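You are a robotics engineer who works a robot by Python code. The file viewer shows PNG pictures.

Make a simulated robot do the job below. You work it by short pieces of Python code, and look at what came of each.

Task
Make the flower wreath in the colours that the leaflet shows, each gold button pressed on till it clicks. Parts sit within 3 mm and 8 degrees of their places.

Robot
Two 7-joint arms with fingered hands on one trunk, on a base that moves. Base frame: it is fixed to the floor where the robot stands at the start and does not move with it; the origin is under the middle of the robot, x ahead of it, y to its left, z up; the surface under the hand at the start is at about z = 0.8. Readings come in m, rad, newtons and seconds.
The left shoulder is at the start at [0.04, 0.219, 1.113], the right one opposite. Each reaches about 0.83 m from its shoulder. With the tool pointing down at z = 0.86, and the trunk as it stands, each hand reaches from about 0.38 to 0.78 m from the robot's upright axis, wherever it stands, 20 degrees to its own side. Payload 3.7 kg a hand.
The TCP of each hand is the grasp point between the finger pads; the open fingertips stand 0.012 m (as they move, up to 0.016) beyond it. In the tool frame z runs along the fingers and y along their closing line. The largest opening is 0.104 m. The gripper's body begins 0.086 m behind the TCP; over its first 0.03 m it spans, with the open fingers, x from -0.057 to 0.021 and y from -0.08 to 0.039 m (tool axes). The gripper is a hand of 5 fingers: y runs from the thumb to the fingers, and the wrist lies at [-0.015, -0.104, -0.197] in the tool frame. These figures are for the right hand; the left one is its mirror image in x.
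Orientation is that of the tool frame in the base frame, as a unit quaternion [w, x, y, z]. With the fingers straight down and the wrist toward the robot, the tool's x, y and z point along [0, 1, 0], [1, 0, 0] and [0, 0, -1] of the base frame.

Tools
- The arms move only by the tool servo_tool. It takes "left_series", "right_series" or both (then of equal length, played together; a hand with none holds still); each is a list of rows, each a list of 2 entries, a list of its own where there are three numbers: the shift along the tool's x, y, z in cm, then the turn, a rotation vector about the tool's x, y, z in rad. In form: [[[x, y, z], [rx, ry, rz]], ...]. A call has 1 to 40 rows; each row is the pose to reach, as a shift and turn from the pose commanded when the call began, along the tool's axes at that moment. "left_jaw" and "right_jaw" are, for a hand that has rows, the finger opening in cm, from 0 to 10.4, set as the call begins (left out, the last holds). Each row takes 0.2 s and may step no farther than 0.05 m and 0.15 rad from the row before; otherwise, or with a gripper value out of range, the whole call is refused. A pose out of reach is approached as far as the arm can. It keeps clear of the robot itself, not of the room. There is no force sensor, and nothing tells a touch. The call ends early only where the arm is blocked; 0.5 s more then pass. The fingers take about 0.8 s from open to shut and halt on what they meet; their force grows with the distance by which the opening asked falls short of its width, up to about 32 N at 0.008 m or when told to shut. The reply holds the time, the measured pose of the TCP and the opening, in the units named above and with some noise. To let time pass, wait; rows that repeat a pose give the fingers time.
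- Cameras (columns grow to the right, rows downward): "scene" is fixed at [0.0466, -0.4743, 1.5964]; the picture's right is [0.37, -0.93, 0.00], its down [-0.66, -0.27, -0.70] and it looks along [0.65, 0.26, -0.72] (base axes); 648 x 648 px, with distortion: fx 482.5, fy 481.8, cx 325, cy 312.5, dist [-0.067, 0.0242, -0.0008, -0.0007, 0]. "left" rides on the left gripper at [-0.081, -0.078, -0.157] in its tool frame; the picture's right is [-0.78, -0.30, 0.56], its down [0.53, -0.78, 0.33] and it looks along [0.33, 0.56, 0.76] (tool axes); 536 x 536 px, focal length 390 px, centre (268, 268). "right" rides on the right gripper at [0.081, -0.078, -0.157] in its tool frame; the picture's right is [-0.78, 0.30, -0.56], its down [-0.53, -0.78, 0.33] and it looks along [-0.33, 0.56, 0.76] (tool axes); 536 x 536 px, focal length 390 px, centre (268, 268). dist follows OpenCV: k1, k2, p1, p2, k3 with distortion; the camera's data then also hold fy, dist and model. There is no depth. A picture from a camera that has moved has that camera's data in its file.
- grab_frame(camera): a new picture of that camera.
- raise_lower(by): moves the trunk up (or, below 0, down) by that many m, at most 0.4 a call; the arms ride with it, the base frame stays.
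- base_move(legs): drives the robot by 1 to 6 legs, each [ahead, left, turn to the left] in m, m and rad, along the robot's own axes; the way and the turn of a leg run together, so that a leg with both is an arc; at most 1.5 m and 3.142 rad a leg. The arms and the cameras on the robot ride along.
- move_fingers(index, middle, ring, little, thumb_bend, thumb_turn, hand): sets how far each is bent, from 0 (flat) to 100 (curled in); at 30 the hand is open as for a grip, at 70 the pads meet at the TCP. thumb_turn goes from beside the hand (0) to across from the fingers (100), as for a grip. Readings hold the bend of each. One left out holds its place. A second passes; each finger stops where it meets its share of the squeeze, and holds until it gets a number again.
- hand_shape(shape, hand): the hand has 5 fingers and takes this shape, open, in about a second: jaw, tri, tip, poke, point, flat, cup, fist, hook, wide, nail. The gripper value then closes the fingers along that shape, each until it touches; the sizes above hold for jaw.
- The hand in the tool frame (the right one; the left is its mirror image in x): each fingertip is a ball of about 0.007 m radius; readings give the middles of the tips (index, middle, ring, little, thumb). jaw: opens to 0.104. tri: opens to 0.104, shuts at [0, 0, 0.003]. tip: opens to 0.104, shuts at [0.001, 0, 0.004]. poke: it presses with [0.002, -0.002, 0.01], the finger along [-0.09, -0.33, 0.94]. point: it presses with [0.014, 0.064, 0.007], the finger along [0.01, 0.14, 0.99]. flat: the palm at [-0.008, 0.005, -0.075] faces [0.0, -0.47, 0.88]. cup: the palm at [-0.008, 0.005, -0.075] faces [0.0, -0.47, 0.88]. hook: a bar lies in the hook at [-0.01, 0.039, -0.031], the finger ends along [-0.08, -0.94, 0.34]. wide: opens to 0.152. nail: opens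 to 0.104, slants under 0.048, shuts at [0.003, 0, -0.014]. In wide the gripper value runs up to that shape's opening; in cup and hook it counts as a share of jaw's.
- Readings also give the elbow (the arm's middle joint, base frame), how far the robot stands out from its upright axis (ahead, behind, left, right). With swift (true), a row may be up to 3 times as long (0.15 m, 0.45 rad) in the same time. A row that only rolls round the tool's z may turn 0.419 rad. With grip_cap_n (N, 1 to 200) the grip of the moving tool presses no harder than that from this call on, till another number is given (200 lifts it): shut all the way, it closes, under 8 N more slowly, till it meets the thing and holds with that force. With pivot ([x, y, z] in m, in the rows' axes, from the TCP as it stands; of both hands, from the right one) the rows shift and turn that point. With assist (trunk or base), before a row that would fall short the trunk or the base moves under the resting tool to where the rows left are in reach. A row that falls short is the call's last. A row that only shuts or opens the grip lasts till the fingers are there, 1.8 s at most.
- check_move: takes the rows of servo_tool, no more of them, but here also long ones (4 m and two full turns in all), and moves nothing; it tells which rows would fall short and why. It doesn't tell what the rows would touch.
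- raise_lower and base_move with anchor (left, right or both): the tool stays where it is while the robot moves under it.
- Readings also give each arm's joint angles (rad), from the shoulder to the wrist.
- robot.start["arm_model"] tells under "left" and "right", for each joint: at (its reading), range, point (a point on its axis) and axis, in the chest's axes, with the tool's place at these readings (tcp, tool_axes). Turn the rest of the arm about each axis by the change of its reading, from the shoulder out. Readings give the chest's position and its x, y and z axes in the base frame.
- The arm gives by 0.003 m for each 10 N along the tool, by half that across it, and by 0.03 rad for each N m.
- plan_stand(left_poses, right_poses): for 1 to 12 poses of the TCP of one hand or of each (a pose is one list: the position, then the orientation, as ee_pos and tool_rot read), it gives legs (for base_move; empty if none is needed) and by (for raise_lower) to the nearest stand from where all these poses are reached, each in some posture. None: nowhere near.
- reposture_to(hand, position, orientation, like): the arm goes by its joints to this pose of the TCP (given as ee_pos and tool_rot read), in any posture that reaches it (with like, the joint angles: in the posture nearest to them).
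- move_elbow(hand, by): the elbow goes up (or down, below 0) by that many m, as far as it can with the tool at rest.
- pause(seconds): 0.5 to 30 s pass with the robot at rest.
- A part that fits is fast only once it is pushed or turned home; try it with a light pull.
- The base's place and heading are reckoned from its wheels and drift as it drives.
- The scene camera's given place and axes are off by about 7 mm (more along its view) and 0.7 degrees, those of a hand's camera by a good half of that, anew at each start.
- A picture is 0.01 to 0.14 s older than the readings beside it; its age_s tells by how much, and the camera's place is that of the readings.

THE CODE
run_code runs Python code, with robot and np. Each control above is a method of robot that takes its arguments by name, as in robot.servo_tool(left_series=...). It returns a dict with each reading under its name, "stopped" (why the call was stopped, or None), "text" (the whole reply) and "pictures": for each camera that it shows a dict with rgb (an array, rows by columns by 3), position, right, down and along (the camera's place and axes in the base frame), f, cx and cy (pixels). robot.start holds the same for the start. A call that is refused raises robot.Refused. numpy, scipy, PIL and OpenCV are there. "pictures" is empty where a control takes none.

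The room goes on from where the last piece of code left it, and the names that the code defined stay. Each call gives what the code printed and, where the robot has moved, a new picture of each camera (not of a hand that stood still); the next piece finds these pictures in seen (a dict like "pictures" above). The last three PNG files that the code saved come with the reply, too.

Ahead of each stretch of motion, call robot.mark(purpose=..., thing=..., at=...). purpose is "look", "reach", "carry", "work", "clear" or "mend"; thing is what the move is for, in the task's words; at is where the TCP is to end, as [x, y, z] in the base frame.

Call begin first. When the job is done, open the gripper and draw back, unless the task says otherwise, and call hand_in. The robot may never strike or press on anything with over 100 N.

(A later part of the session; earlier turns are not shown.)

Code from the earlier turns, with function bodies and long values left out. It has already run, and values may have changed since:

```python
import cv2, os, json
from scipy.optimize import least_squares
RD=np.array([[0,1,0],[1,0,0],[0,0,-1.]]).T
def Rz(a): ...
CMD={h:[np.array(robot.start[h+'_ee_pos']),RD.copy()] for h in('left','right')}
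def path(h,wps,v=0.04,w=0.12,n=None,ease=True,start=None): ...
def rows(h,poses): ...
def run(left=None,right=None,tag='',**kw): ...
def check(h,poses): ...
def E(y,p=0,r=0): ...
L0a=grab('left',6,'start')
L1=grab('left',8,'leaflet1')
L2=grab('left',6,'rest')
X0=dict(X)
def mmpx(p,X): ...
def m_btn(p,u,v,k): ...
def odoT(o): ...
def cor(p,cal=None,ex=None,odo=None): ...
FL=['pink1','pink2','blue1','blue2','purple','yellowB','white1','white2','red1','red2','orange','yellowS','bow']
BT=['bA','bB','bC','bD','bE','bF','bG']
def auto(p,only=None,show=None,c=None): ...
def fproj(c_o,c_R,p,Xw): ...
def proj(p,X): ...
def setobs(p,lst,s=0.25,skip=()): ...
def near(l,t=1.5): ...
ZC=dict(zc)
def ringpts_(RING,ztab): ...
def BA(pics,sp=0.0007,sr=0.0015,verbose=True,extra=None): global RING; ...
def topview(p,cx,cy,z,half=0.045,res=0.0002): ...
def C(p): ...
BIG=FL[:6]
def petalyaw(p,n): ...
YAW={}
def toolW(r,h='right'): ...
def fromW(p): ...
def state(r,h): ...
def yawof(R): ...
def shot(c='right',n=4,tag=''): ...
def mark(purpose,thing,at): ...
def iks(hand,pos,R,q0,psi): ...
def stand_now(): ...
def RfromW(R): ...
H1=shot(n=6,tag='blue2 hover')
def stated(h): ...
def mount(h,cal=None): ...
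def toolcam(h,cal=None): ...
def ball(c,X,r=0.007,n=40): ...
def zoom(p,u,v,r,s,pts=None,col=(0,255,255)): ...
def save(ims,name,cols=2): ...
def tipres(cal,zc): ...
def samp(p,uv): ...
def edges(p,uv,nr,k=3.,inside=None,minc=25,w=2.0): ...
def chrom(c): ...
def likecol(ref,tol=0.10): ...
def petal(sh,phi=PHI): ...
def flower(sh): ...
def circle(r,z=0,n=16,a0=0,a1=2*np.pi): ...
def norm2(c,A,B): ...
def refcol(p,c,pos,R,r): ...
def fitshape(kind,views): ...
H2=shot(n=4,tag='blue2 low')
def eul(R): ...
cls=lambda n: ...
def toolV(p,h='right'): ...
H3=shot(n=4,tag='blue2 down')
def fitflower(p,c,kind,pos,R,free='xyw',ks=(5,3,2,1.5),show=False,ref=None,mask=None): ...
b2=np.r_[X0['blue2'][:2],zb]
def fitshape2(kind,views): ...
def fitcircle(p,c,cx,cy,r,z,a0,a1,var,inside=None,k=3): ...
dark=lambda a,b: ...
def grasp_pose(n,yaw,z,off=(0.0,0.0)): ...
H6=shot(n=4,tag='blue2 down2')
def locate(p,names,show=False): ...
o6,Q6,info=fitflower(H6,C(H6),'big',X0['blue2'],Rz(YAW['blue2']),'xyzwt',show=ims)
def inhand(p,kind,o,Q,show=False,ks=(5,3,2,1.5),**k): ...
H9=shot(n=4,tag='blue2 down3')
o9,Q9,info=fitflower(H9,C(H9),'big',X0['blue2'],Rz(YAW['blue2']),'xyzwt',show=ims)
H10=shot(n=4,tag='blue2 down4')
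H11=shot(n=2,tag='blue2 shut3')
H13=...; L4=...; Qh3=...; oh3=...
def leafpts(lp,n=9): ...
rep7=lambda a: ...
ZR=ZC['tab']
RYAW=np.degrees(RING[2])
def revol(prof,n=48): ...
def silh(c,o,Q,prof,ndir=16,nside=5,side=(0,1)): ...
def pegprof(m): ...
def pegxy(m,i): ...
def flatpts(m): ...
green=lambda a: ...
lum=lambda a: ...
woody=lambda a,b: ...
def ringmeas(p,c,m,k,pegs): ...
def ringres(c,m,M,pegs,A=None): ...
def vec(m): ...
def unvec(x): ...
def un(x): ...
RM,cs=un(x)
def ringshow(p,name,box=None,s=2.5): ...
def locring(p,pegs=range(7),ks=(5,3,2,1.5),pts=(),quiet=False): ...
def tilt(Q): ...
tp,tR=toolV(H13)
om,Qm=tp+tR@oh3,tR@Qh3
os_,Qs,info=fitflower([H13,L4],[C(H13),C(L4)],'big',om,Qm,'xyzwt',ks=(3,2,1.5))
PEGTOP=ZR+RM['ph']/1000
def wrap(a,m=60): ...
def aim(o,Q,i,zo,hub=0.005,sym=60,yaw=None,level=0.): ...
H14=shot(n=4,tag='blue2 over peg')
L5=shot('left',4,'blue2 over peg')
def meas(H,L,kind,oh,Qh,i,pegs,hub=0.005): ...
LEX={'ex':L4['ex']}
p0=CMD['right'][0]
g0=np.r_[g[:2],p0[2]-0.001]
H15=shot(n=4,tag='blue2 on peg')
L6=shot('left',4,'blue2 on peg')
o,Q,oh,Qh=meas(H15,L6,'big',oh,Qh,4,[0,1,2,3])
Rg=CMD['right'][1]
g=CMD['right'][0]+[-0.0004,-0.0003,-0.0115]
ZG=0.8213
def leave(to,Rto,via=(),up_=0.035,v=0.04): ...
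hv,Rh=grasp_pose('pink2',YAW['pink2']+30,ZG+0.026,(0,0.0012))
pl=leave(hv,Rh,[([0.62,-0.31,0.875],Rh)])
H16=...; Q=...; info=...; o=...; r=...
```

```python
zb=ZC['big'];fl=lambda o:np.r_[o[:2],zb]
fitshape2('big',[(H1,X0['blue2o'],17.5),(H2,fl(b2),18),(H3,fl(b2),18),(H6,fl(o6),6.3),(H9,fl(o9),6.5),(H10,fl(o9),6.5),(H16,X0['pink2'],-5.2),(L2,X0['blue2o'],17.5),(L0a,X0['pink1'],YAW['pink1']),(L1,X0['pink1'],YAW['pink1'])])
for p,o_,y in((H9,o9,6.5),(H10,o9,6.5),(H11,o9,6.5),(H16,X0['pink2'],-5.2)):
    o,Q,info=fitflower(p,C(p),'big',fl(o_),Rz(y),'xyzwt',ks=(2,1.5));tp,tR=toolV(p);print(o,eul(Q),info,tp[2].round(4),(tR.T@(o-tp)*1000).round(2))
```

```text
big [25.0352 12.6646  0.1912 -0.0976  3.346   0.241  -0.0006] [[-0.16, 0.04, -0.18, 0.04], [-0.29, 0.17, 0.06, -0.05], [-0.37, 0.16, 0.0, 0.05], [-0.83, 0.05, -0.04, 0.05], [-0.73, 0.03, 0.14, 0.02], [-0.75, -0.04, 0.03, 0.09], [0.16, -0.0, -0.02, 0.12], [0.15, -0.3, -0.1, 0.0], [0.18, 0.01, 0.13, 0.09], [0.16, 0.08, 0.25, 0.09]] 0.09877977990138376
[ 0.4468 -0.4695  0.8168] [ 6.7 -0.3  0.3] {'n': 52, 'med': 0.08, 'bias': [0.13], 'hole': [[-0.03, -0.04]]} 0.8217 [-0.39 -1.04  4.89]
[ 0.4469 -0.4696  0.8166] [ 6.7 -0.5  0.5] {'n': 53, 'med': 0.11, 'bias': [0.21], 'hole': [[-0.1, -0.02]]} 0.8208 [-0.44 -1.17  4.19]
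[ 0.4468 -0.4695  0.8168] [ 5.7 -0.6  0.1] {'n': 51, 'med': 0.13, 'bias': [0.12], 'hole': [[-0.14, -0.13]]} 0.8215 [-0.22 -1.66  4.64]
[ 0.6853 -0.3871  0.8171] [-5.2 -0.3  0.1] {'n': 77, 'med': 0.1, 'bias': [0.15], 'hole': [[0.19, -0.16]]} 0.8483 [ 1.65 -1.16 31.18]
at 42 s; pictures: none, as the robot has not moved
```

```python
GZ={'big':0.0046,'small':0.0046};GY={'big':-0.0015,'small':-0.001}
ONT=set(FL+BT)-{'blue2'}
kindof=lambda n:'big' if n in BIG else 'small'
def seeflower(H,n,ims=False,ks=(6,4,2,1.5)):
    """flower n on the mat, in the tool frame"""
    locate(H,sorted(ONT-{n}));kd=kindof(n);c=C(H)
    o,Q,i1=fitflower(H,c,kd,X0[n],Rz(YAW[n]),'xyw',ks=ks)
    o2,Q2,i2=fitflower(H,c,kd,o,Q,'xyzwt',ks=(2,1.5),show=ims);tp,tR=toolV(H)
    print(n,'moved',((o-X0[n])*1000).round(1),'yaw',eul(Q)[0],'free fit dz',((o2-o)[2]*1000).round(2),'tilt',tilt(Q2),i2)
    ok=i2['n']>=25 and np.abs(tilt(Q2)).max()<3 and abs((o2-o)[2])<.003
    if ok: X0[n]=o.copy();YAW[n]=eul(Q)[0]
    return ok,(o+o2)/2,Q,tp,tR
def grip_cmd(o,Q,tp,tR,kd,dz=0):
    dy=wrap(eul(Q)[0]+30-yawof(tR));R=Rz(dy)@tR;want=o-R@[-0.0003,GY[kd],GZ[kd]+dz]
    return CMD['right'][0]+want-tp,Rz(dy)@CMD['right'][1]
def pick(n,H,thing,jaw):
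    kd=kindof(n);ok,o,Q,tp,tR=seeflower(H,n)
    if not ok: print('NOT SEEN WELL');return
    g,Rg=grip_cmd(o,Q,tp,tR,kd,-0.0003);mark('reach',thing,g)
    run(right=path('right',[(g+[0,0,0.014],Rg),(g,Rg)],v=0.009));H=shot(n=3,tag=n+' down')
    ok,o,Q,tp,tR=seeflower(H,n);oh=tR.T@(o-tp);print('in tool',(oh*1000).round(2))
    if not ok or np.abs(oh[:2]-[0,GY[kd]]).max()>0.003: print('CHECK');return
    g,Rg=grip_cmd(o,Q,tp,tR,kd,-0.0002)
    if abs(g[2]-CMD['right'][0][2])<0.0004: g[2]=CMD['right'][0][2]
    print('correct',((g-CMD['right'][0])*1000).round(1))
    run(right=[(g,Rg)]*3,right_jaw=jaw,grip_cap_n=3);H=shot(n=3,tag=n+' shut');ims=[]
    oh,Qh,info=inhand(H,kd,oh,tR.T@Q,ims);print('held',(oh*1000).round(2),eul(RD@Qh),info);save(ims,'a.png',1)
    return oh,Qh
held=pick('pink2',H16,'big pink flower',5.5)
```

```text
located ['bD', 'bE', 'orange', 'red1', 'white2'] [-0.1 -0.3 -1.8 -1.6 -0.2 -1.6] 0.19
pink2 moved [ 0.3 -0.2  0. ] yaw -5.2 free fit dz 0.2 tilt [-0.2  0. ] {'n': 76, 'med': 0.1, 'bias': [0.15], 'hole': [[0.18, -0.16]]}
right: pos [ 0.6861 -0.3853  0.8208] err(mm) [ 0.6 -0.6  0.5] rot err [ 0.06  0.1  -0.11] w 0.0715 q [ 1.17  1.42 -1.43  1.68  1.36 -0.69  0.21] elbow [ 0.35 -0.57  1.09]
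   tips [[0.0, 42.4, 4.3], [-8.1, -3.8, -46.5], [-25.4, -7.4, -56.2], [-37.3, -7.8, -61.6], [0.2, -43.0, 2.5]] bend [43.0, 93.0, 95.0, 96.0, 42.0, 100.0]
t 43.3 stopped None chest [0.0943, -0.1008, 1.113]
located ['bD', 'orange', 'red1', 'white2'] [-0.3  0.9 -0.   0.3 -0.6 -1.7] 0.09
pink2 moved [-0.2  0.1  0. ] yaw -5.3 free fit dz -0.32 tilt [-0.5 -0.2] {'n': 51, 'med': 0.13, 'bias': [0.25], 'hole': [[0.17, -0.2]]}
in tool [-2.71 -1.58  4.47]
correct [ 0.9 -2.2  0. ]
right: pos [ 0.6867 -0.3869  0.8209] err(mm) [0.3 0.  0.6] rot err [ 0.03 -0.16 -0.28] w 0.0577 q [ 1.17  1.43 -1.43  1.68  1.36 -0.69  0.2 ] elbow [ 0.35 -0.58  1.09]
   tips [[0.1, 35.8, 4.5], [-8.3, -2.7, -50.6], [-24.8, -6.5, -57.8], [-36.2, -8.8, -64.6], [0.1, -36.0, 2.9]] bend [47.0, 95.0, 97.0, 98.0, 47.0, 100.0]
t 44.4 stopped None chest [0.0942, -0.1007, 1.113]
held [0.23 0.8  4.43] [-31.   -1.    0.2] {'n': 47, 'med': 0.14, 'bias': [0.13], 'hole': [[0.02, -0.29]]}
at 44 s; pictures: scene, right, a.png
```

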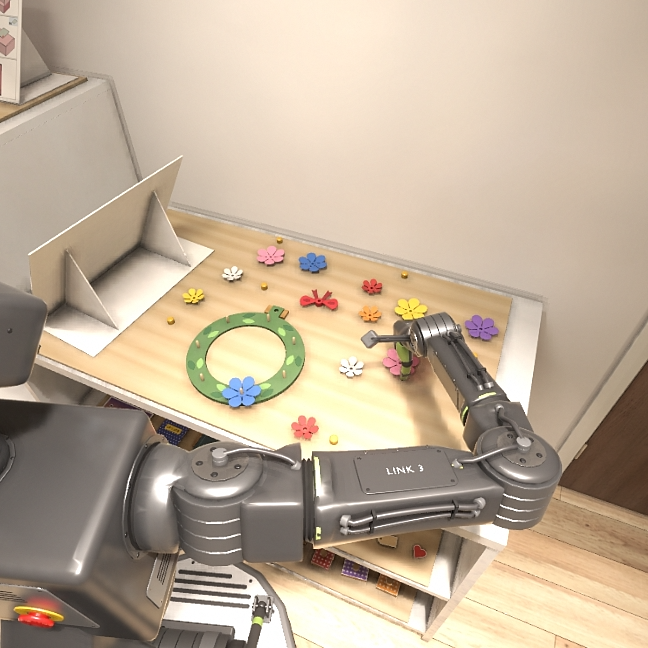

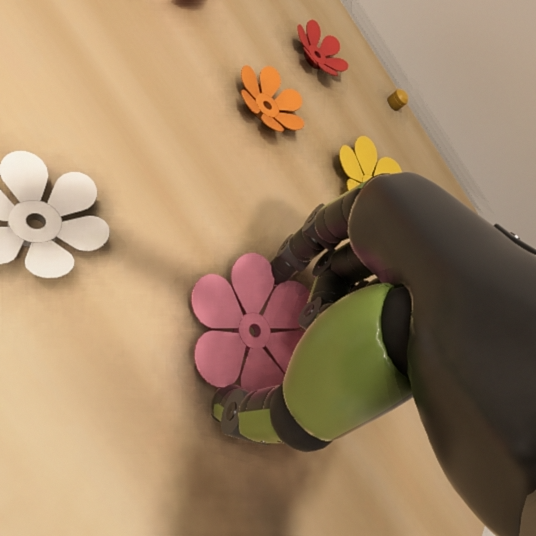

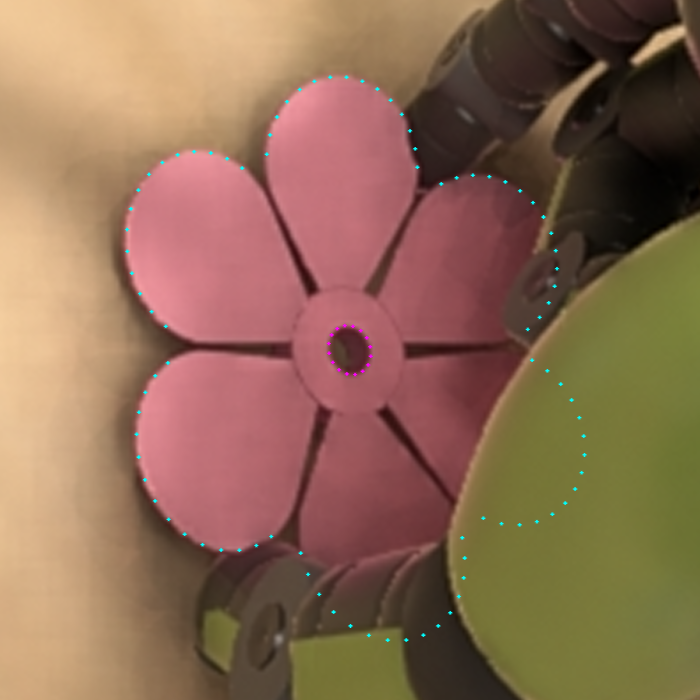

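```python
OFF={'v':np.zeros(3)}
FREE=[0,1,2,3,5,6]
def carry(n,held,i,thing,via=(),yaw=None,zc=0.874,hub=0.005,gap=0.0045,go=True):
    oh,Qh=held;p0,R0=CMD['right'];y=yawof(R0) if yaw is None else yaw
    y=y+wrap(RYAW-eul(E(y)@Qh)[0]);Rg=E(y);bot=oh-hub*Qh[:,2]
    g=np.r_[pegxy(RM,i)[:2],PEGTOP+gap]-Rg@bot
    lift=[(p0+[0,0,0.003],R0),(p0+[0,0,0.010],R0)];d=(g-p0)*[1,1,0];d/=np.linalg.norm(d)
    wp=[(np.r_[(p0+d*0.012)[:2],0.855],R0)]+list(via)+[(np.r_[(g-d*0.035)[:2],zc],Rg),(g+[0,0,0.012],Rg)]
    pl=lift+path('right',wp,v=0.04,start=list(lift[-1]))+[(g+[0,0,0.005],Rg),(g,Rg)]
    r=robot.check_move(right_series=rows('right',pl));print(len(pl),'yaw',round(y,1),r['text'].split('\n')[0])
    if 'every row' not in r['text'] or not go: return
    mark('carry',thing,g);run(right=pl)
    return look(n,held,i,hub)
def look(n,held,i,hub=0.005):
    H=shot(n=4,tag=n+' over peg');L=shot('left',4,n+' over peg') if LEX['use'] else None
    return meas(H,L,kindof(n),held[0],held[1],i,[j for j in FREE if j!=i],hub)
LEX['use']=True;ONT.discard('pink2')
m=carry('pink2',held,6,'big pink flower')
```

```text
12 yaw 29.4 every row is in reach
right: pos [ 0.6501 -0.1613  0.8546] err(mm) [-0.2 -1.4 -0.2] rot err [-0.2   0.12 -0.23] w 0.0538 q [ 1.32  1.01 -1.46  1.93  0.95 -1.05  0.83] elbow [ 0.44 -0.49  1.07]
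   tips [[-0.6, 34.9, 4.1], [-8.5, -3.7, -51.5], [-24.8, -7.3, -59.4], [-35.7, -8.3, -64.9], [0.4, -35.2, 2.8]] bend [49.0, 96.0, 98.0, 99.0, 49.0, 100.0]
t 48.0 stopped None chest [0.0944, -0.0995, 1.1124]
right ring fit: n 223 of 245 med 0.17 ex [ 0.1 -0.  -1.  -0.6 -1.3 -4.3]
in hand [0.3 0.4 1.9] {'n': 48, 'med': 0.16, 'bias': [0.31], 'hole': [[-0.08, 0.02]]}
mono: bottom-peg [-1.78 -0.45  8.42] yaw -0.5 tilt [-1.  -0.1]
left ring fit: n 431 of 500 med 0.17 ex [ 1.5 -0.  -0.1  1.   1.1 -1.8]
stereo: bottom-peg [-1.57 -0.46  8.17] yaw -0.5 tilt [-1.3 -0.2] {'n': 120, 'med': 0.16, 'bias': [0.3, 0.06], 'hole': [[-0.09, -0.05], [-0.12, -0.0]]}
at 48 s; pictures: scene, right, a.png
```

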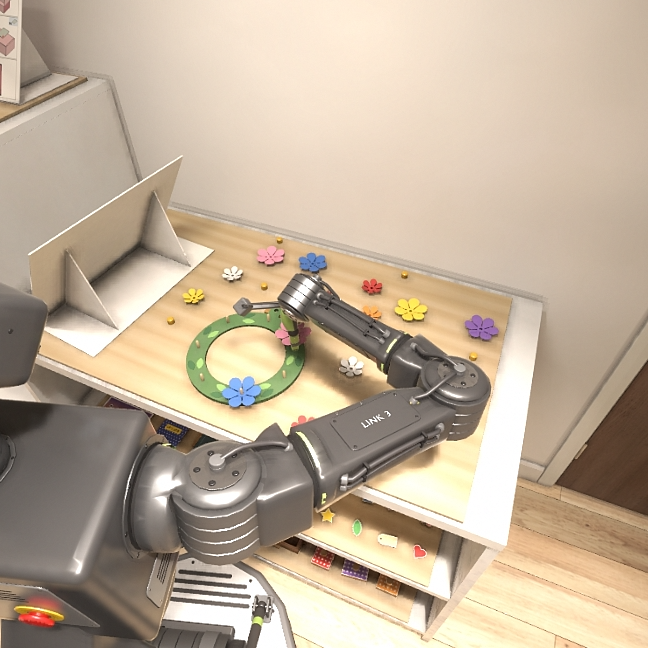

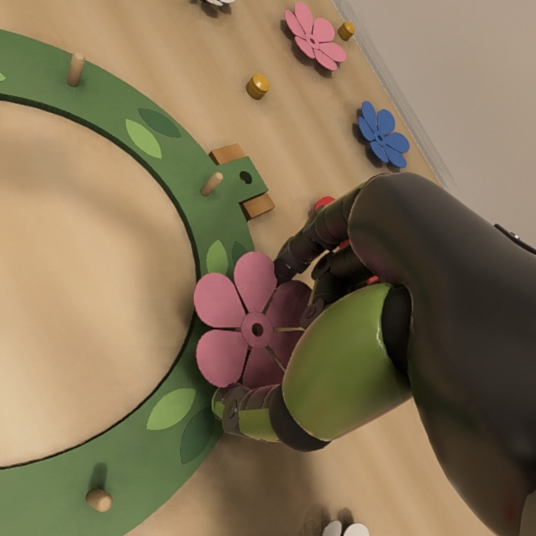

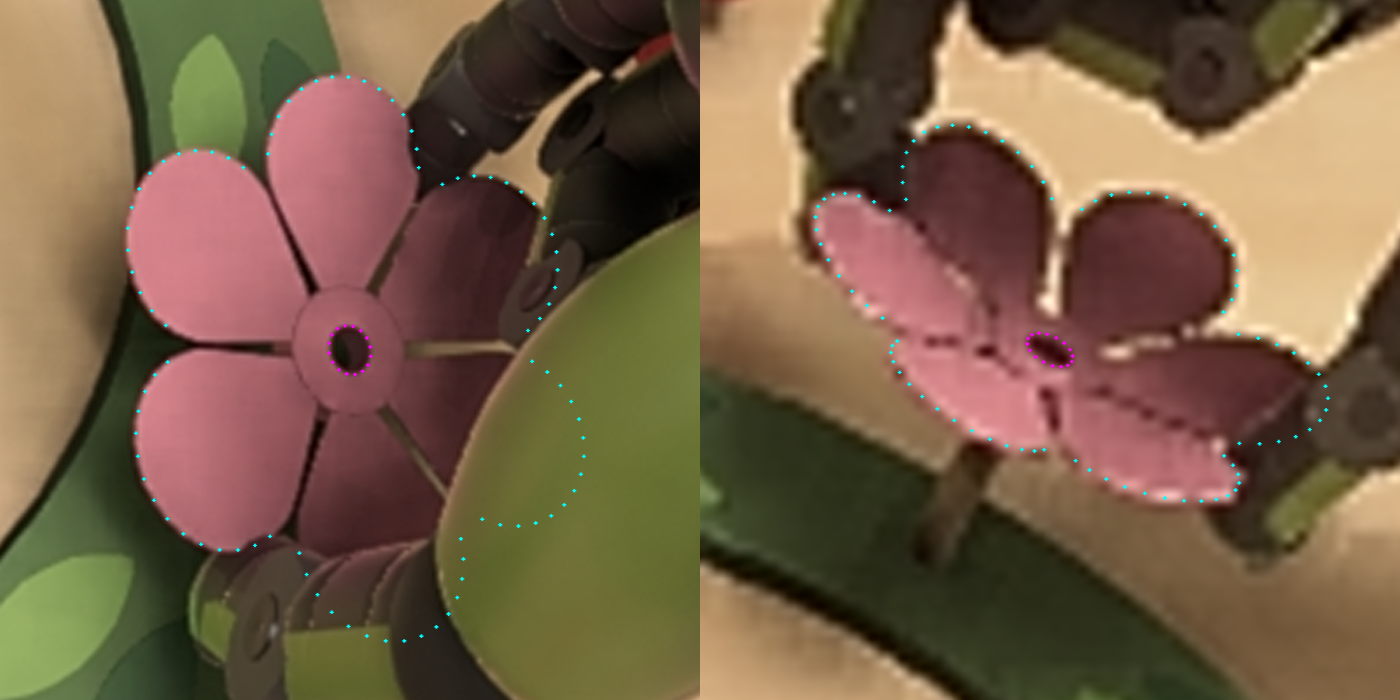

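```python
def err(m,i,hub=0.005): return (m[0]-hub*m[1][:,2]-np.r_[pegxy(RM,i)[:2],PEGTOP])*1000
def approach(n,m,i,thing,hub=0.005,gap=0.0015,lk=None,**kw):
    g,Rg=aim(m[0],m[1],i,PEGTOP+hub+gap,hub,**kw);mark('carry',thing,g);p0=CMD['right'][0]
    run(right=[(np.r_[g[:2],(g[2]+p0[2])/2],Rg),(g,Rg)]);return (lk or look)(n,m[2:],i,hub)
def slide(n,m,i,thing,depth,hub=0.005,lk=None):
    """down the peg till the part's underside is depth below the peg's top"""
    e=err(m,i,hub)/1000;p0,Rg=CMD['right'];g=p0-e-[0,0,depth];mark('carry',thing,g)
    z=[PEGTOP+e[2]-0.0015,PEGTOP-0.002,PEGTOP-0.0045];z+=list(np.linspace(PEGTOP-0.0045,PEGTOP-depth,int(np.ceil((depth-0.0045)/0.005))+1)[1:])
    run(right=[(np.r_[g[:2],g[2]+zz-(PEGTOP-depth)],Rg) for zz in z]);return (lk or look)(n,m[2:],i,hub)
m=approach('pink2',m,6,'big pink flower')
if np.hypot(*err(m,6)[:2])<0.9: m=slide('pink2',m,6,'big pink flower',0.015)
```

```text
right: pos [ 0.6524 -0.16    0.8482] err(mm) [ 0.5 -0.6  0. ] rot err [-0.1   0.06 -0.2 ] w 0.0548 q [ 1.31  1.01 -1.46  1.92  0.95 -1.03  0.82] elbow [ 0.45 -0.49  1.06]
   tips [[-0.6, 34.9, 4.1], [-8.0, -4.0, -49.2], [-24.9, -7.2, -56.6], [-36.0, -8.0, -63.8], [0.4, -35.2, 2.8]] bend [49.0, 94.0, 96.0, 97.0, 49.0, 100.0]
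t 48.9 stopped None chest [0.0944, -0.0995, 1.1124]
right ring fit: n 219 of 244 med 0.18 ex [ 0.1  0.6 -0.7 -1.4 -2.1 -2.5]
in hand [0.2 0.2 1.9] {'n': 48, 'med': 0.17, 'bias': [0.28], 'hole': [[-0.07, -0.03]]}
mono: bottom-peg [-0.39 -1.11  1.6 ] yaw -0.1 tilt [-1.2  0.5]
left ring fit: n 427 of 498 med 0.18 ex [ 1.4 -0.1 -0.2  0.8  1.2 -1.7]
stereo: bottom-peg [-0.06 -1.1   1.03] yaw 0.0 tilt [-1.3  0.2] {'n': 124, 'med': 0.15, 'bias': [0.33, 0.09], 'hole': [[-0.24, -0.11], [-0.16, -0.1]]}
at 49 s; pictures: scene, right, a.png
```

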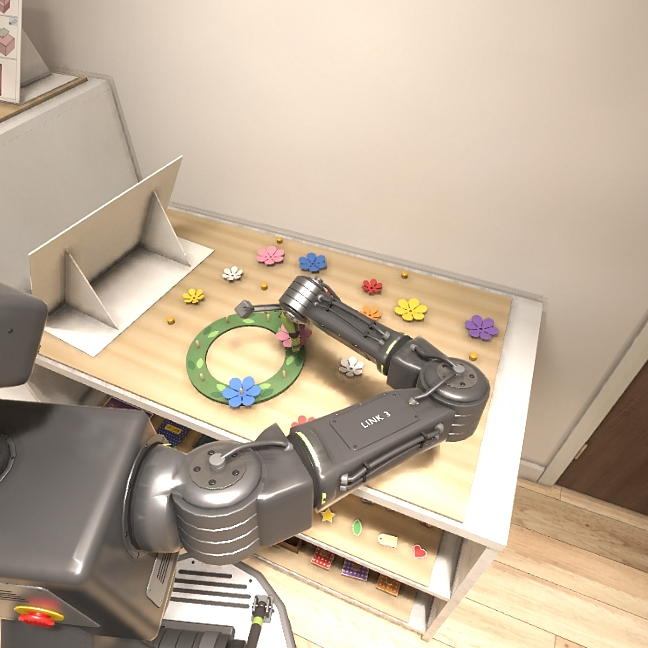

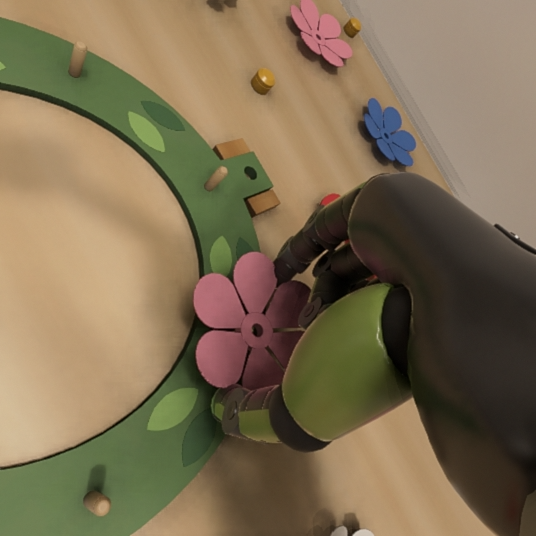

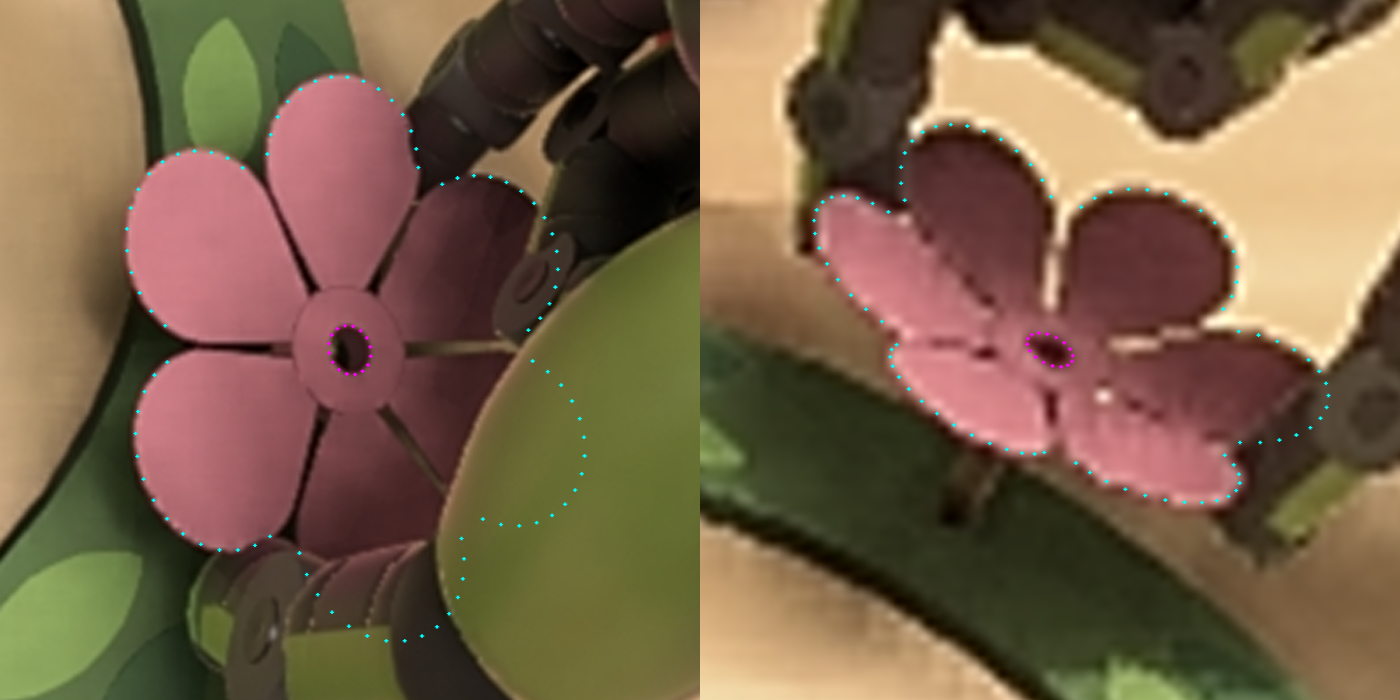

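```python
def slide(n,m,i,thing,depth,hub=0.005,lk=None):
    """down the peg till the part's underside is depth below the peg's top"""
    e=err(m,i,hub)/1000;p0,Rg=CMD['right'];g=p0-e-[0,0,depth];mark('carry',thing,g)
    z=[min(e[2],0.001),-0.0015,-0.004];z+=list(np.linspace(-0.004,-depth,int(np.ceil((depth-0.004)/0.005))+1)[1:])
    run(right=[(np.r_[g[:2],g[2]+depth+zz],Rg) for zz in z]);return (lk or look)(n,m[2:],i,hub)
m=slide('pink2',m,6,'big pink flower',0.014)
```

```text
right: pos [ 0.653  -0.1599  0.8339] err(mm) [ 1.1 -1.6  0.8] rot err [-0.1   0.06 -0.2 ] w 0.0547 q [ 1.31  1.   -1.51  1.9   0.92 -1.    0.84] elbow [ 0.45 -0.49  1.06]
   tips [[-0.6, 34.9, 4.1], [-7.9, -4.2, -48.2], [-25.0, -7.7, -55.4], [-36.0, -8.0, -63.8], [-0.5, -35.9, 3.1]] bend [49.0, 94.0, 96.0, 97.0, 49.0, 100.0]
t 50.3 stopped None chest [0.0952, -0.0995, 1.111]
right ring fit: n 206 of 228 med 0.17 ex [ 0.2 -0.8 -2.3 -2.  -0.3 -1.5]
in hand [0.2 0.4 2.8] {'n': 51, 'med': 0.12, 'bias': [0.24], 'hole': [None]}
mono: bottom-peg [  0.68   0.3  -13.87] yaw 0.4 tilt [-1.2 -2.6]
left ring fit: n 412 of 479 med 0.17 ex [ 1.5 -0.  -0.2  0.9  1.1 -1.6]
stereo: bottom-peg [  0.52   0.03 -13.33] yaw 0.2 tilt [-1.1 -1.3] {'n': 124, 'med': 0.15, 'bias': [0.3, 0.17], 'hole': [None, None]}
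at 50 s; pictures: scene, right, a.png
```

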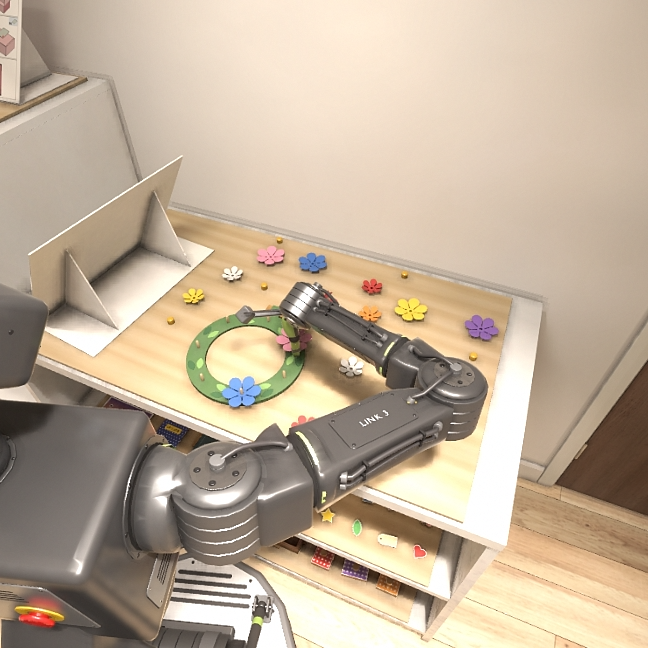

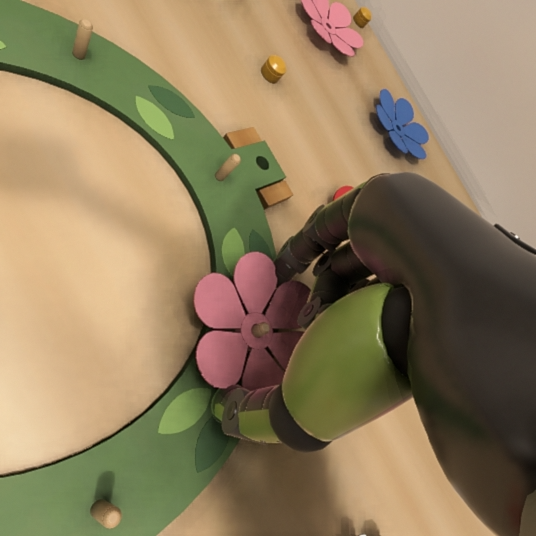

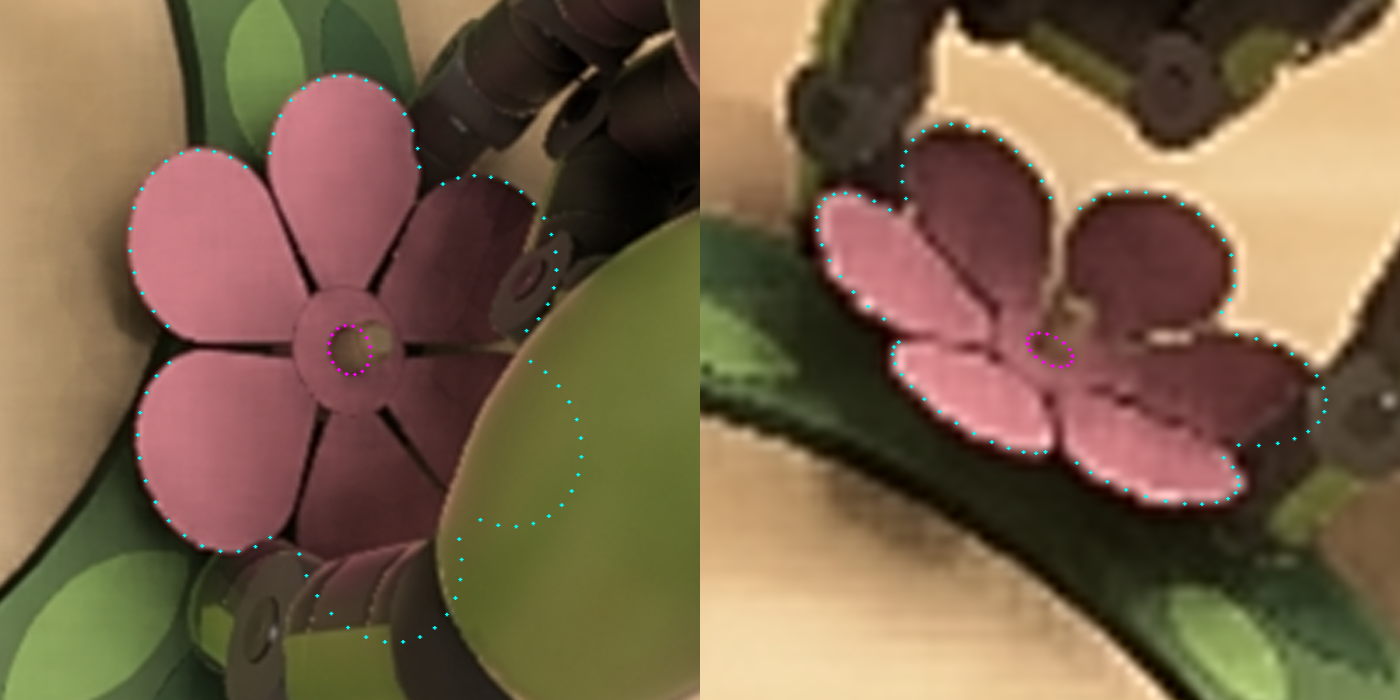

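```python
def leave(to,Rto,via=(),zup=0.862,v=0.04,sink=0.0):
    p0,R0=CMD['right'];p1=p0-[0,0,sink];d=(to-p0)*[1,1,0];d/=np.linalg.norm(d)
    a=[(p1,R0),(p1+[0,0,0.001],R0),(p1+[0,0,0.012],R0)]
    return a+path('right',[(np.r_[(p0+d*0.006)[:2],zup],R0)]+list(via)+[(np.r_[(to-d*0.04)[:2],max(to[2]+0.016,zup+0.004)],Rto),(to,Rto)],v=v,start=list(a[-1]))
def goto_flower(n,yaw,thing,jaw,via=(),sink=0.0,zup=0.862,h=0.024):
    y=yaw+wrap(YAW[n]+30-yaw);hv,Rh=grasp_pose(n,y,ZG+h,(0,0.0012));pl=leave(hv,Rh,via,zup=zup,sink=sink)
    r=robot.check_move(right_series=rows('right',pl));print(len(pl),'yaw',round(y,1),r['text'].split('\n')[0])
    if 'every row' not in r['text']: return
    mark('reach',thing,hv);run(right=pl,right_jaw=jaw,grip_cap_n=10);return shot(n=4,tag=n+' hover')
def placed(i,kd,z,cam='left'):
    L=shot(cam,4,'check')
    if cam=='left': L['ex']=LEX['ex'].copy()
    locring(L,FREE,ks=(3,2,1.5),quiet=True)
    o,Q,info=fitflower(L,C(L),kd,np.r_[pegxy(RM,i)[:2],ZR+z],Rz(RYAW),'zwt',ks=(4,3,2,1.5),mask='nohole');print('peg',i,kd,'z',((o[2]-ZR)*1000).round(1),'yaw',wrap(eul(Q)[0]-RYAW).round(1),'tilt',tilt(Q),info)
FREE.remove(6)
H=goto_flower('yellowB',25,'big yellow flower',7.0,sink=0.002)
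placed(6,'big',.005)
held=pick('yellowB',H,'big yellow flower',5.5)
```

```text
13 yaw 27.9 every row is in reach
right: pos [ 0.8466 -0.3642  0.8465] err(mm) [1.7 1.5 1.2] rot err [0.31 0.08 0.2 ] w 0.0706 q [ 1.33  0.87 -1.3   0.74  1.66 -0.91 -0.43] elbow [ 0.47 -0.45  1.06]
   tips [[0.7, 42.1, 4.1], [-7.9, -4.2, -48.2], [-25.2, -6.5, -55.6], [-35.5, -7.8, -61.9], [-0.7, -42.2, 3.7]] bend [42.0, 93.0, 95.0, 96.0, 42.0, 100.0]
t 53.4 stopped None chest [0.0954, -0.1001, 1.1121]
peg 6 big z 6.1 yaw 0.2 tilt [-0.7  0.4] {'n': 84, 'med': 0.11, 'bias': [-0.03], 'hole': [None]}
located ['bD', 'orange', 'red1'] [-0.8  0.8 -0.7 -1.  -0.2  0.2] 0.43
yellowB moved [0.3 0.1 0. ] yaw -2.0 free fit dz -0.53 tilt [-0.2 -0.1] {'n': 68, 'med': 0.08, 'bias': [0.19], 'hole': [[0.11, -0.14]]}
right: pos [ 0.8445 -0.3684  0.8204] err(mm) [ 0.1 -1.4  0.3] rot err [ 0.26 -0.02  0.11] w 0.0706 q [ 1.27  0.86 -1.28  0.72  1.67 -0.87 -0.46] elbow [ 0.47 -0.45  1.05]
   tips [[0.7, 42.1, 4.1], [-7.9, -4.2, -48.2], [-25.2, -6.5, -55.6], [-35.5, -7.8, -61.9], [-0.7, -42.2, 3.7]] bend [42.0, 93.0, 95.0, 96.0, 42.0, 100.0]
t 54.6 stopped None chest [0.0953, -0.1001, 1.1121]
located ['bD', 'orange', 'red1'] [-0.9  0.4 -1.1 -0.8 -0.   0.3] 0.16
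yellowB moved [0.1 0.  0. ] yaw -2.0 free fit dz -1.15 tilt [-0.6 -0.2] {'n': 60, 'med': 0.07, 'bias': [0.41], 'hole': [[0.18, -0.23]]}
in tool [0.3  1.08 4.58]
correct [2.  1.7 0. ]
right: pos [ 0.8469 -0.3664  0.8198] err(mm) [ 0.5 -1.1 -0.3] rot err [ 0.26 -0.02  0.15] w 0.0557 q [ 1.28  0.85 -1.28  0.7   1.67 -0.87 -0.47] elbow [ 0.47 -0.45  1.05]
   tips [[0.2, 32.8, 3.8], [-8.7, -4.1, -51.0], [-24.9, -8.0, -58.0], [-36.6, -8.2, -64.7], [0.3, -37.1, 3.0]] bend [49.0, 95.0, 97.0, 98.0, 47.0, 100.0]
t 55.7 stopped None chest [0.0953, -0.1001, 1.1121]
held [ 0.31 -1.19  3.73] [-30.3  -1.    0. ] {'n': 47, 'med': 0.15, 'bias': [-0.08], 'hole': [[0.03, -0.36]]}
at 56 s; pictures: scene, right, a.png
```

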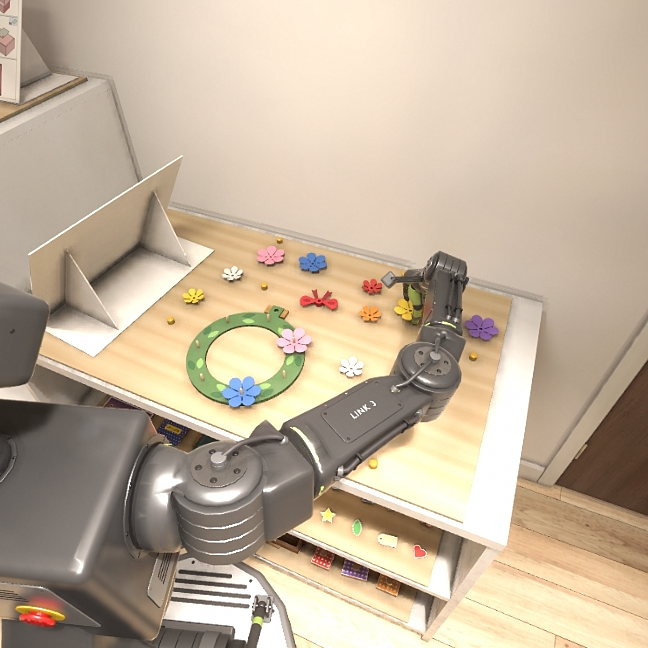

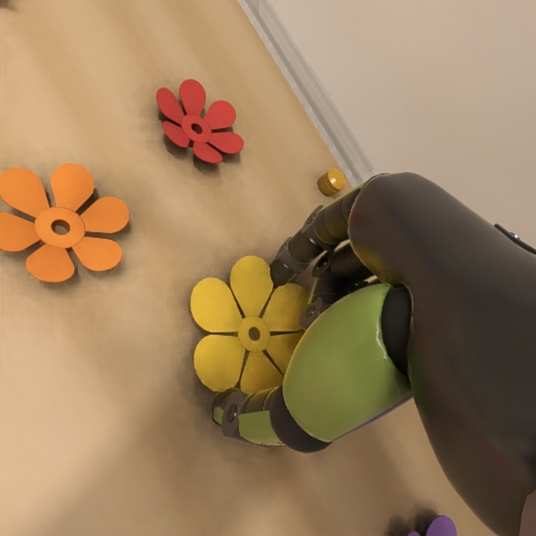

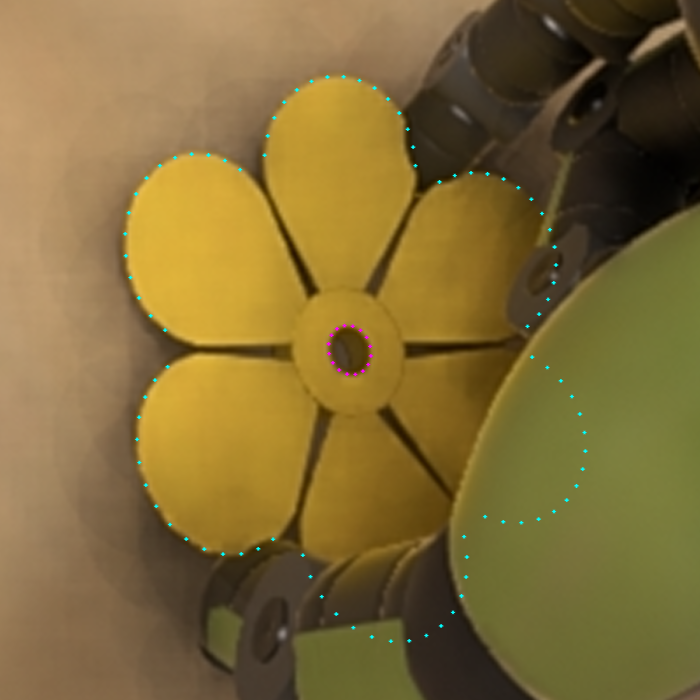

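```python
def put(n,m,i,thing,depth,hub=0.005,lk=None,**kw):
    for it in range(2):
        e=err(m,i,hub)
        if np.hypot(*e[:2])>1.3 or e[2]>4.5 or (it==0 and np.hypot(*e[:2])>0.8): m=approach(n,m,i,thing,hub,lk=lk,**kw)
    e=err(m,i,hub)
    if np.hypot(*e[:2])<1.3 and np.abs(tilt(m[1])).max()<5: m=slide(n,m,i,thing,depth,hub,lk=lk)
    else: print('NOT SLID')
    return m
ONT.discard('yellowB')
m=carry('yellowB',held,5,'big yellow flower',gap=0.003)
m=put('yellowB',m,5,'big yellow flower',0.015)
```

```text
15 yaw 28.8 every row is in reach
right: pos [ 0.563  -0.1788  0.8525] err(mm) [ 0.1 -1.9 -0.1] rot err [ 0.02  0.26 -0.17] w 0.0532 q [ 1.29  1.16 -1.48  2.27  0.83 -1.14  1.05] elbow [ 0.42 -0.53  1.07]
   tips [[-0.2, 32.1, 4.2], [-8.3, -4.3, -51.7], [-24.6, -5.8, -58.4], [-35.9, -7.3, -65.6], [0.0, -36.4, 2.7]] bend [50.0, 96.0, 98.0, 98.0, 49.0, 100.0]
t 59.9 stopped None chest [0.0945, -0.0997, 1.1102]
right ring fit: n 247 of 270 med 0.18 ex [ 2.1  0.1 -1.7 -2.2 -1.6 -2.2]
in hand [ 0.4 -0.2  3.1] {'n': 45, 'med': 0.19, 'bias': [-0.0], 'hole': [[-0.99, -0.65]]}
mono: bottom-peg [-0.72  0.39  5.17] yaw -0.4 tilt [-1.1 -1.9]
left ring fit: n 396 of 459 med 0.18 ex [ 1.  -1.1  0.1  1.1 -0.3  0.1]
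stereo: bottom-peg [-0.85 -0.24  5.69] yaw -0.8 tilt [-0.5 -0. ] {'n': 122, 'med': 0.19, 'bias': [0.5, 0.14], 'hole': [[-0.02, 0.03], [-0.17, 0.04]]}
right: pos [ 0.5639 -0.1772  0.8482] err(mm) [ 0.1 -0.5 -0.2] rot err [-0.14  0.21 -0.12] w 0.0543 q [ 1.28  1.16 -1.49  2.26  0.82 -1.12  1.03] elbow [ 0.42 -0.53  1.07]
   tips [[-0.2, 33.2, 4.5], [-8.9, -3.8, -48.7], [-24.8, -6.5, -57.2], [-36.5, -7.7, -64.2], [-0.5, -37.2, 2.0]] bend [50.0, 94.0, 96.0, 98.0, 48.0, 100.0]
t 60.8 stopped None chest [0.0945, -0.0998, 1.1102]
right ring fit: n 246 of 266 med 0.2 ex [-0.8  0.  -2.4 -2.2 -1.4 -2.1]
in hand [-0.2 -0.8  2.8] {'n': 45, 'med': 0.16, 'bias': [0.55], 'hole': [[0.05, 0.17]]}
mono: bottom-peg [ 0.19 -0.32  1.16] yaw 0.1 tilt [-1.1  0.7]
left ring fit: n 393 of 450 med 0.18 ex [ 0.9 -0.9  0.2  1.5 -0.4  0.5]
stereo: bottom-peg [ 0.26 -0.34  0.97] yaw 0.1 tilt [-0.8  0.7] {'n': 126, 'med': 0.15, 'bias': [0.69, 0.02], 'hole': [[-0.02, 0.19], [-0.15, 0.15]]}
right: pos [ 0.5636 -0.1767  0.8333] err(mm) [ 0.1 -0.4  0.8] rot err [-0.14  0.21 -0.12] w 0.0542 q [ 1.24  1.16 -1.5   2.25  0.77 -1.1   1.05] elbow [ 0.42 -0.52  1.06]
   tips [[-0.2, 33.2, 4.5], [-8.9, -3.8, -48.7], [-24.8, -6.5, -57.2], [-35.7, -7.8, -63.3], [0.3, -36.0, 3.3]] bend [50.0, 94.0, 96.0, 97.0, 48.0, 100.0]
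t 62.4 stopped None chest [0.0945, -0.0998, 1.1102]
right ring fit: n 210 of 227 med 0.19 ex [-1.1  0.1 -1.5 -1.5 -0.1 -1.7]
in hand [-0.3 -0.4  2.6] {'n': 46, 'med': 0.14, 'bias': [0.44], 'hole': [None]}
mono: bottom-peg [  0.1   -0.45 -14.31] yaw 0.4 tilt [-1.5  0. ]
left ring fit: n 360 of 410 med 0.17 ex [ 1.1 -0.7  0.3  1.8 -0.4  0.2]
stereo: bottom-peg [ -0.28  -0.42 -14.17] yaw 0.3 tilt [-0.6 -0.3] {'n': 131, 'med': 0.18, 'bias': [0.58, 0.21], 'hole': [None, None]}
at 62 s; pictures: scene, right, a.png
```

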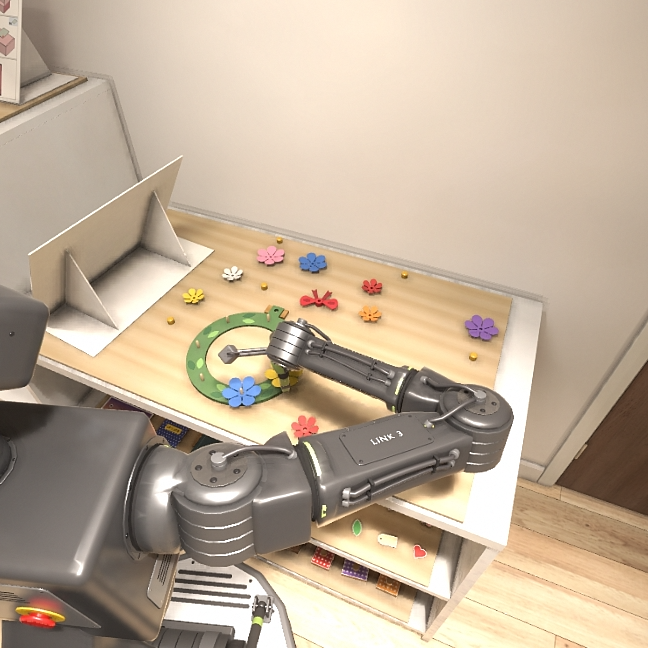

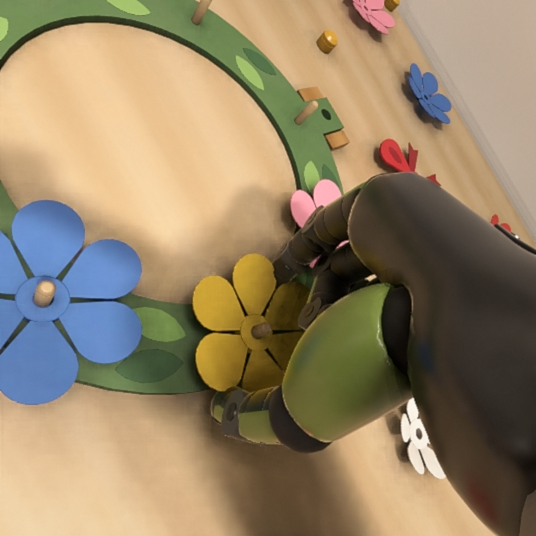

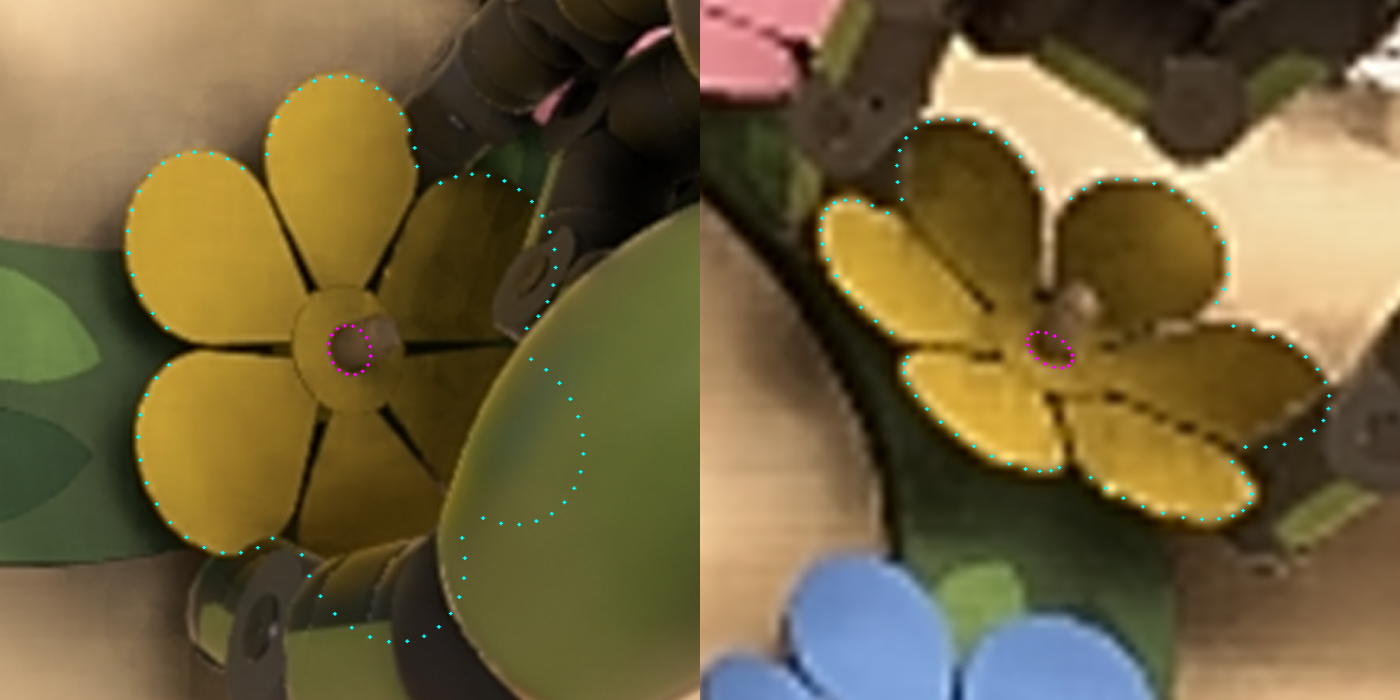

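```python
FREE.remove(5)
hv,Rh=grasp_pose('purple',0.3,ZG-0.003,(0,0.004));r=check('right',leave(hv+[0,0,.03],Rh)+[(hv,Rh)])
if 'every row' in r['text']:
    H=goto_flower('purple',0,'big purple flower',7.0,sink=0.0015)
    placed(5,'big',.005)
    held=pick('purple',H,'big purple flower',5.5)
```

```text
every row is in reach
right fingertips at the last pose, as now bent (base frame): [[0.886, -0.526, 0.814], [0.849, -0.535, 0.867], [0.846, -0.551, 0.875], [0.845, -0.562, 0.881], [0.817, -0.527, 0.815]]
17 yaw 0.3 every row is in reach
right: pos [ 0.8474 -0.5287  0.8442] err(mm) [ 0.3 -0.7 -1.1] rot err [0.   0.   0.04] w 0.069 q [ 1.34  0.92 -1.28  0.45  1.57 -0.86 -0.26] elbow [ 0.46 -0.47  1.07]
   tips [[-0.1, 42.3, 4.1], [-8.0, -4.1, -46.9], [-25.0, -7.5, -56.0], [-36.2, -8.0, -61.1], [-0.3, -42.7, 3.6]] bend [43.0, 93.0, 95.0, 96.0, 43.0, 100.0]
t 66.8 stopped None chest [0.0952, -0.1, 1.1119]
peg 5 big z 6.0 yaw -0.4 tilt [0.2 0.3] {'n': 85, 'med': 0.11, 'bias': [0.26], 'hole': [None]}
purple moved [2.8 0.1 0. ] yaw -29.8 free fit dz 0.14 tilt [-0.4 -0.3] {'n': 73, 'med': 0.07, 'bias': [0.0], 'hole': [[0.17, -0.5]]}
right: pos [ 0.8487 -0.5299  0.8216] err(mm) [ 0.7 -2.5 -0.2] rot err [ 0.08 -0.08  0.21] w 0.069 q [ 1.3   0.88 -1.25  0.36  1.6  -0.83 -0.33] elbow [ 0.47 -0.46  1.06]
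   tips [[-0.1, 42.3, 4.1], [-8.0, -4.1, -46.9], [-25.0, -7.5, -56.0], [-36.2, -8.0, -61.1], [-0.3, -42.7, 3.6]] bend [43.0, 93.0, 95.0, 96.0, 43.0, 100.0]
t 67.8 stopped None chest [0.0953, -0.0999, 1.1119]
purple moved [-1.  -0.1  0. ] yaw -30.0 free fit dz 0.38 tilt [-0.1 -0. ] {'n': 55, 'med': 0.13, 'bias': [-0.06], 'hole': [[0.07, -0.23]]}
in tool [ 0.47 -1.1   3.93]
correct [0.4 0.8 0.5]
right: pos [ 0.8497 -0.5281  0.8209] err(mm) [ 1.4 -1.5 -1.4] rot err [0.   0.16 0.32] w 0.0551 q [ 1.3   0.87 -1.25  0.35  1.6  -0.83 -0.33] elbow [ 0.47 -0.45  1.06]
   tips [[-0.5, 32.7, 4.1], [-9.6, -4.9, -51.6], [-25.6, -6.9, -59.1], [-35.9, -7.5, -65.0], [-0.5, -36.2, 4.0]] bend [49.0, 96.0, 97.0, 99.0, 48.0, 100.0]
t 68.9 stopped None chest [0.0952, -0.1, 1.1119]
held [ 0.59 -1.87  2.05] [-31.1  -1.6  -0.7] {'n': 47, 'med': 0.14, 'bias': [-0.42], 'hole': [[-0.02, -0.23]]}
at 69 s; pictures: scene, right, a.png
```

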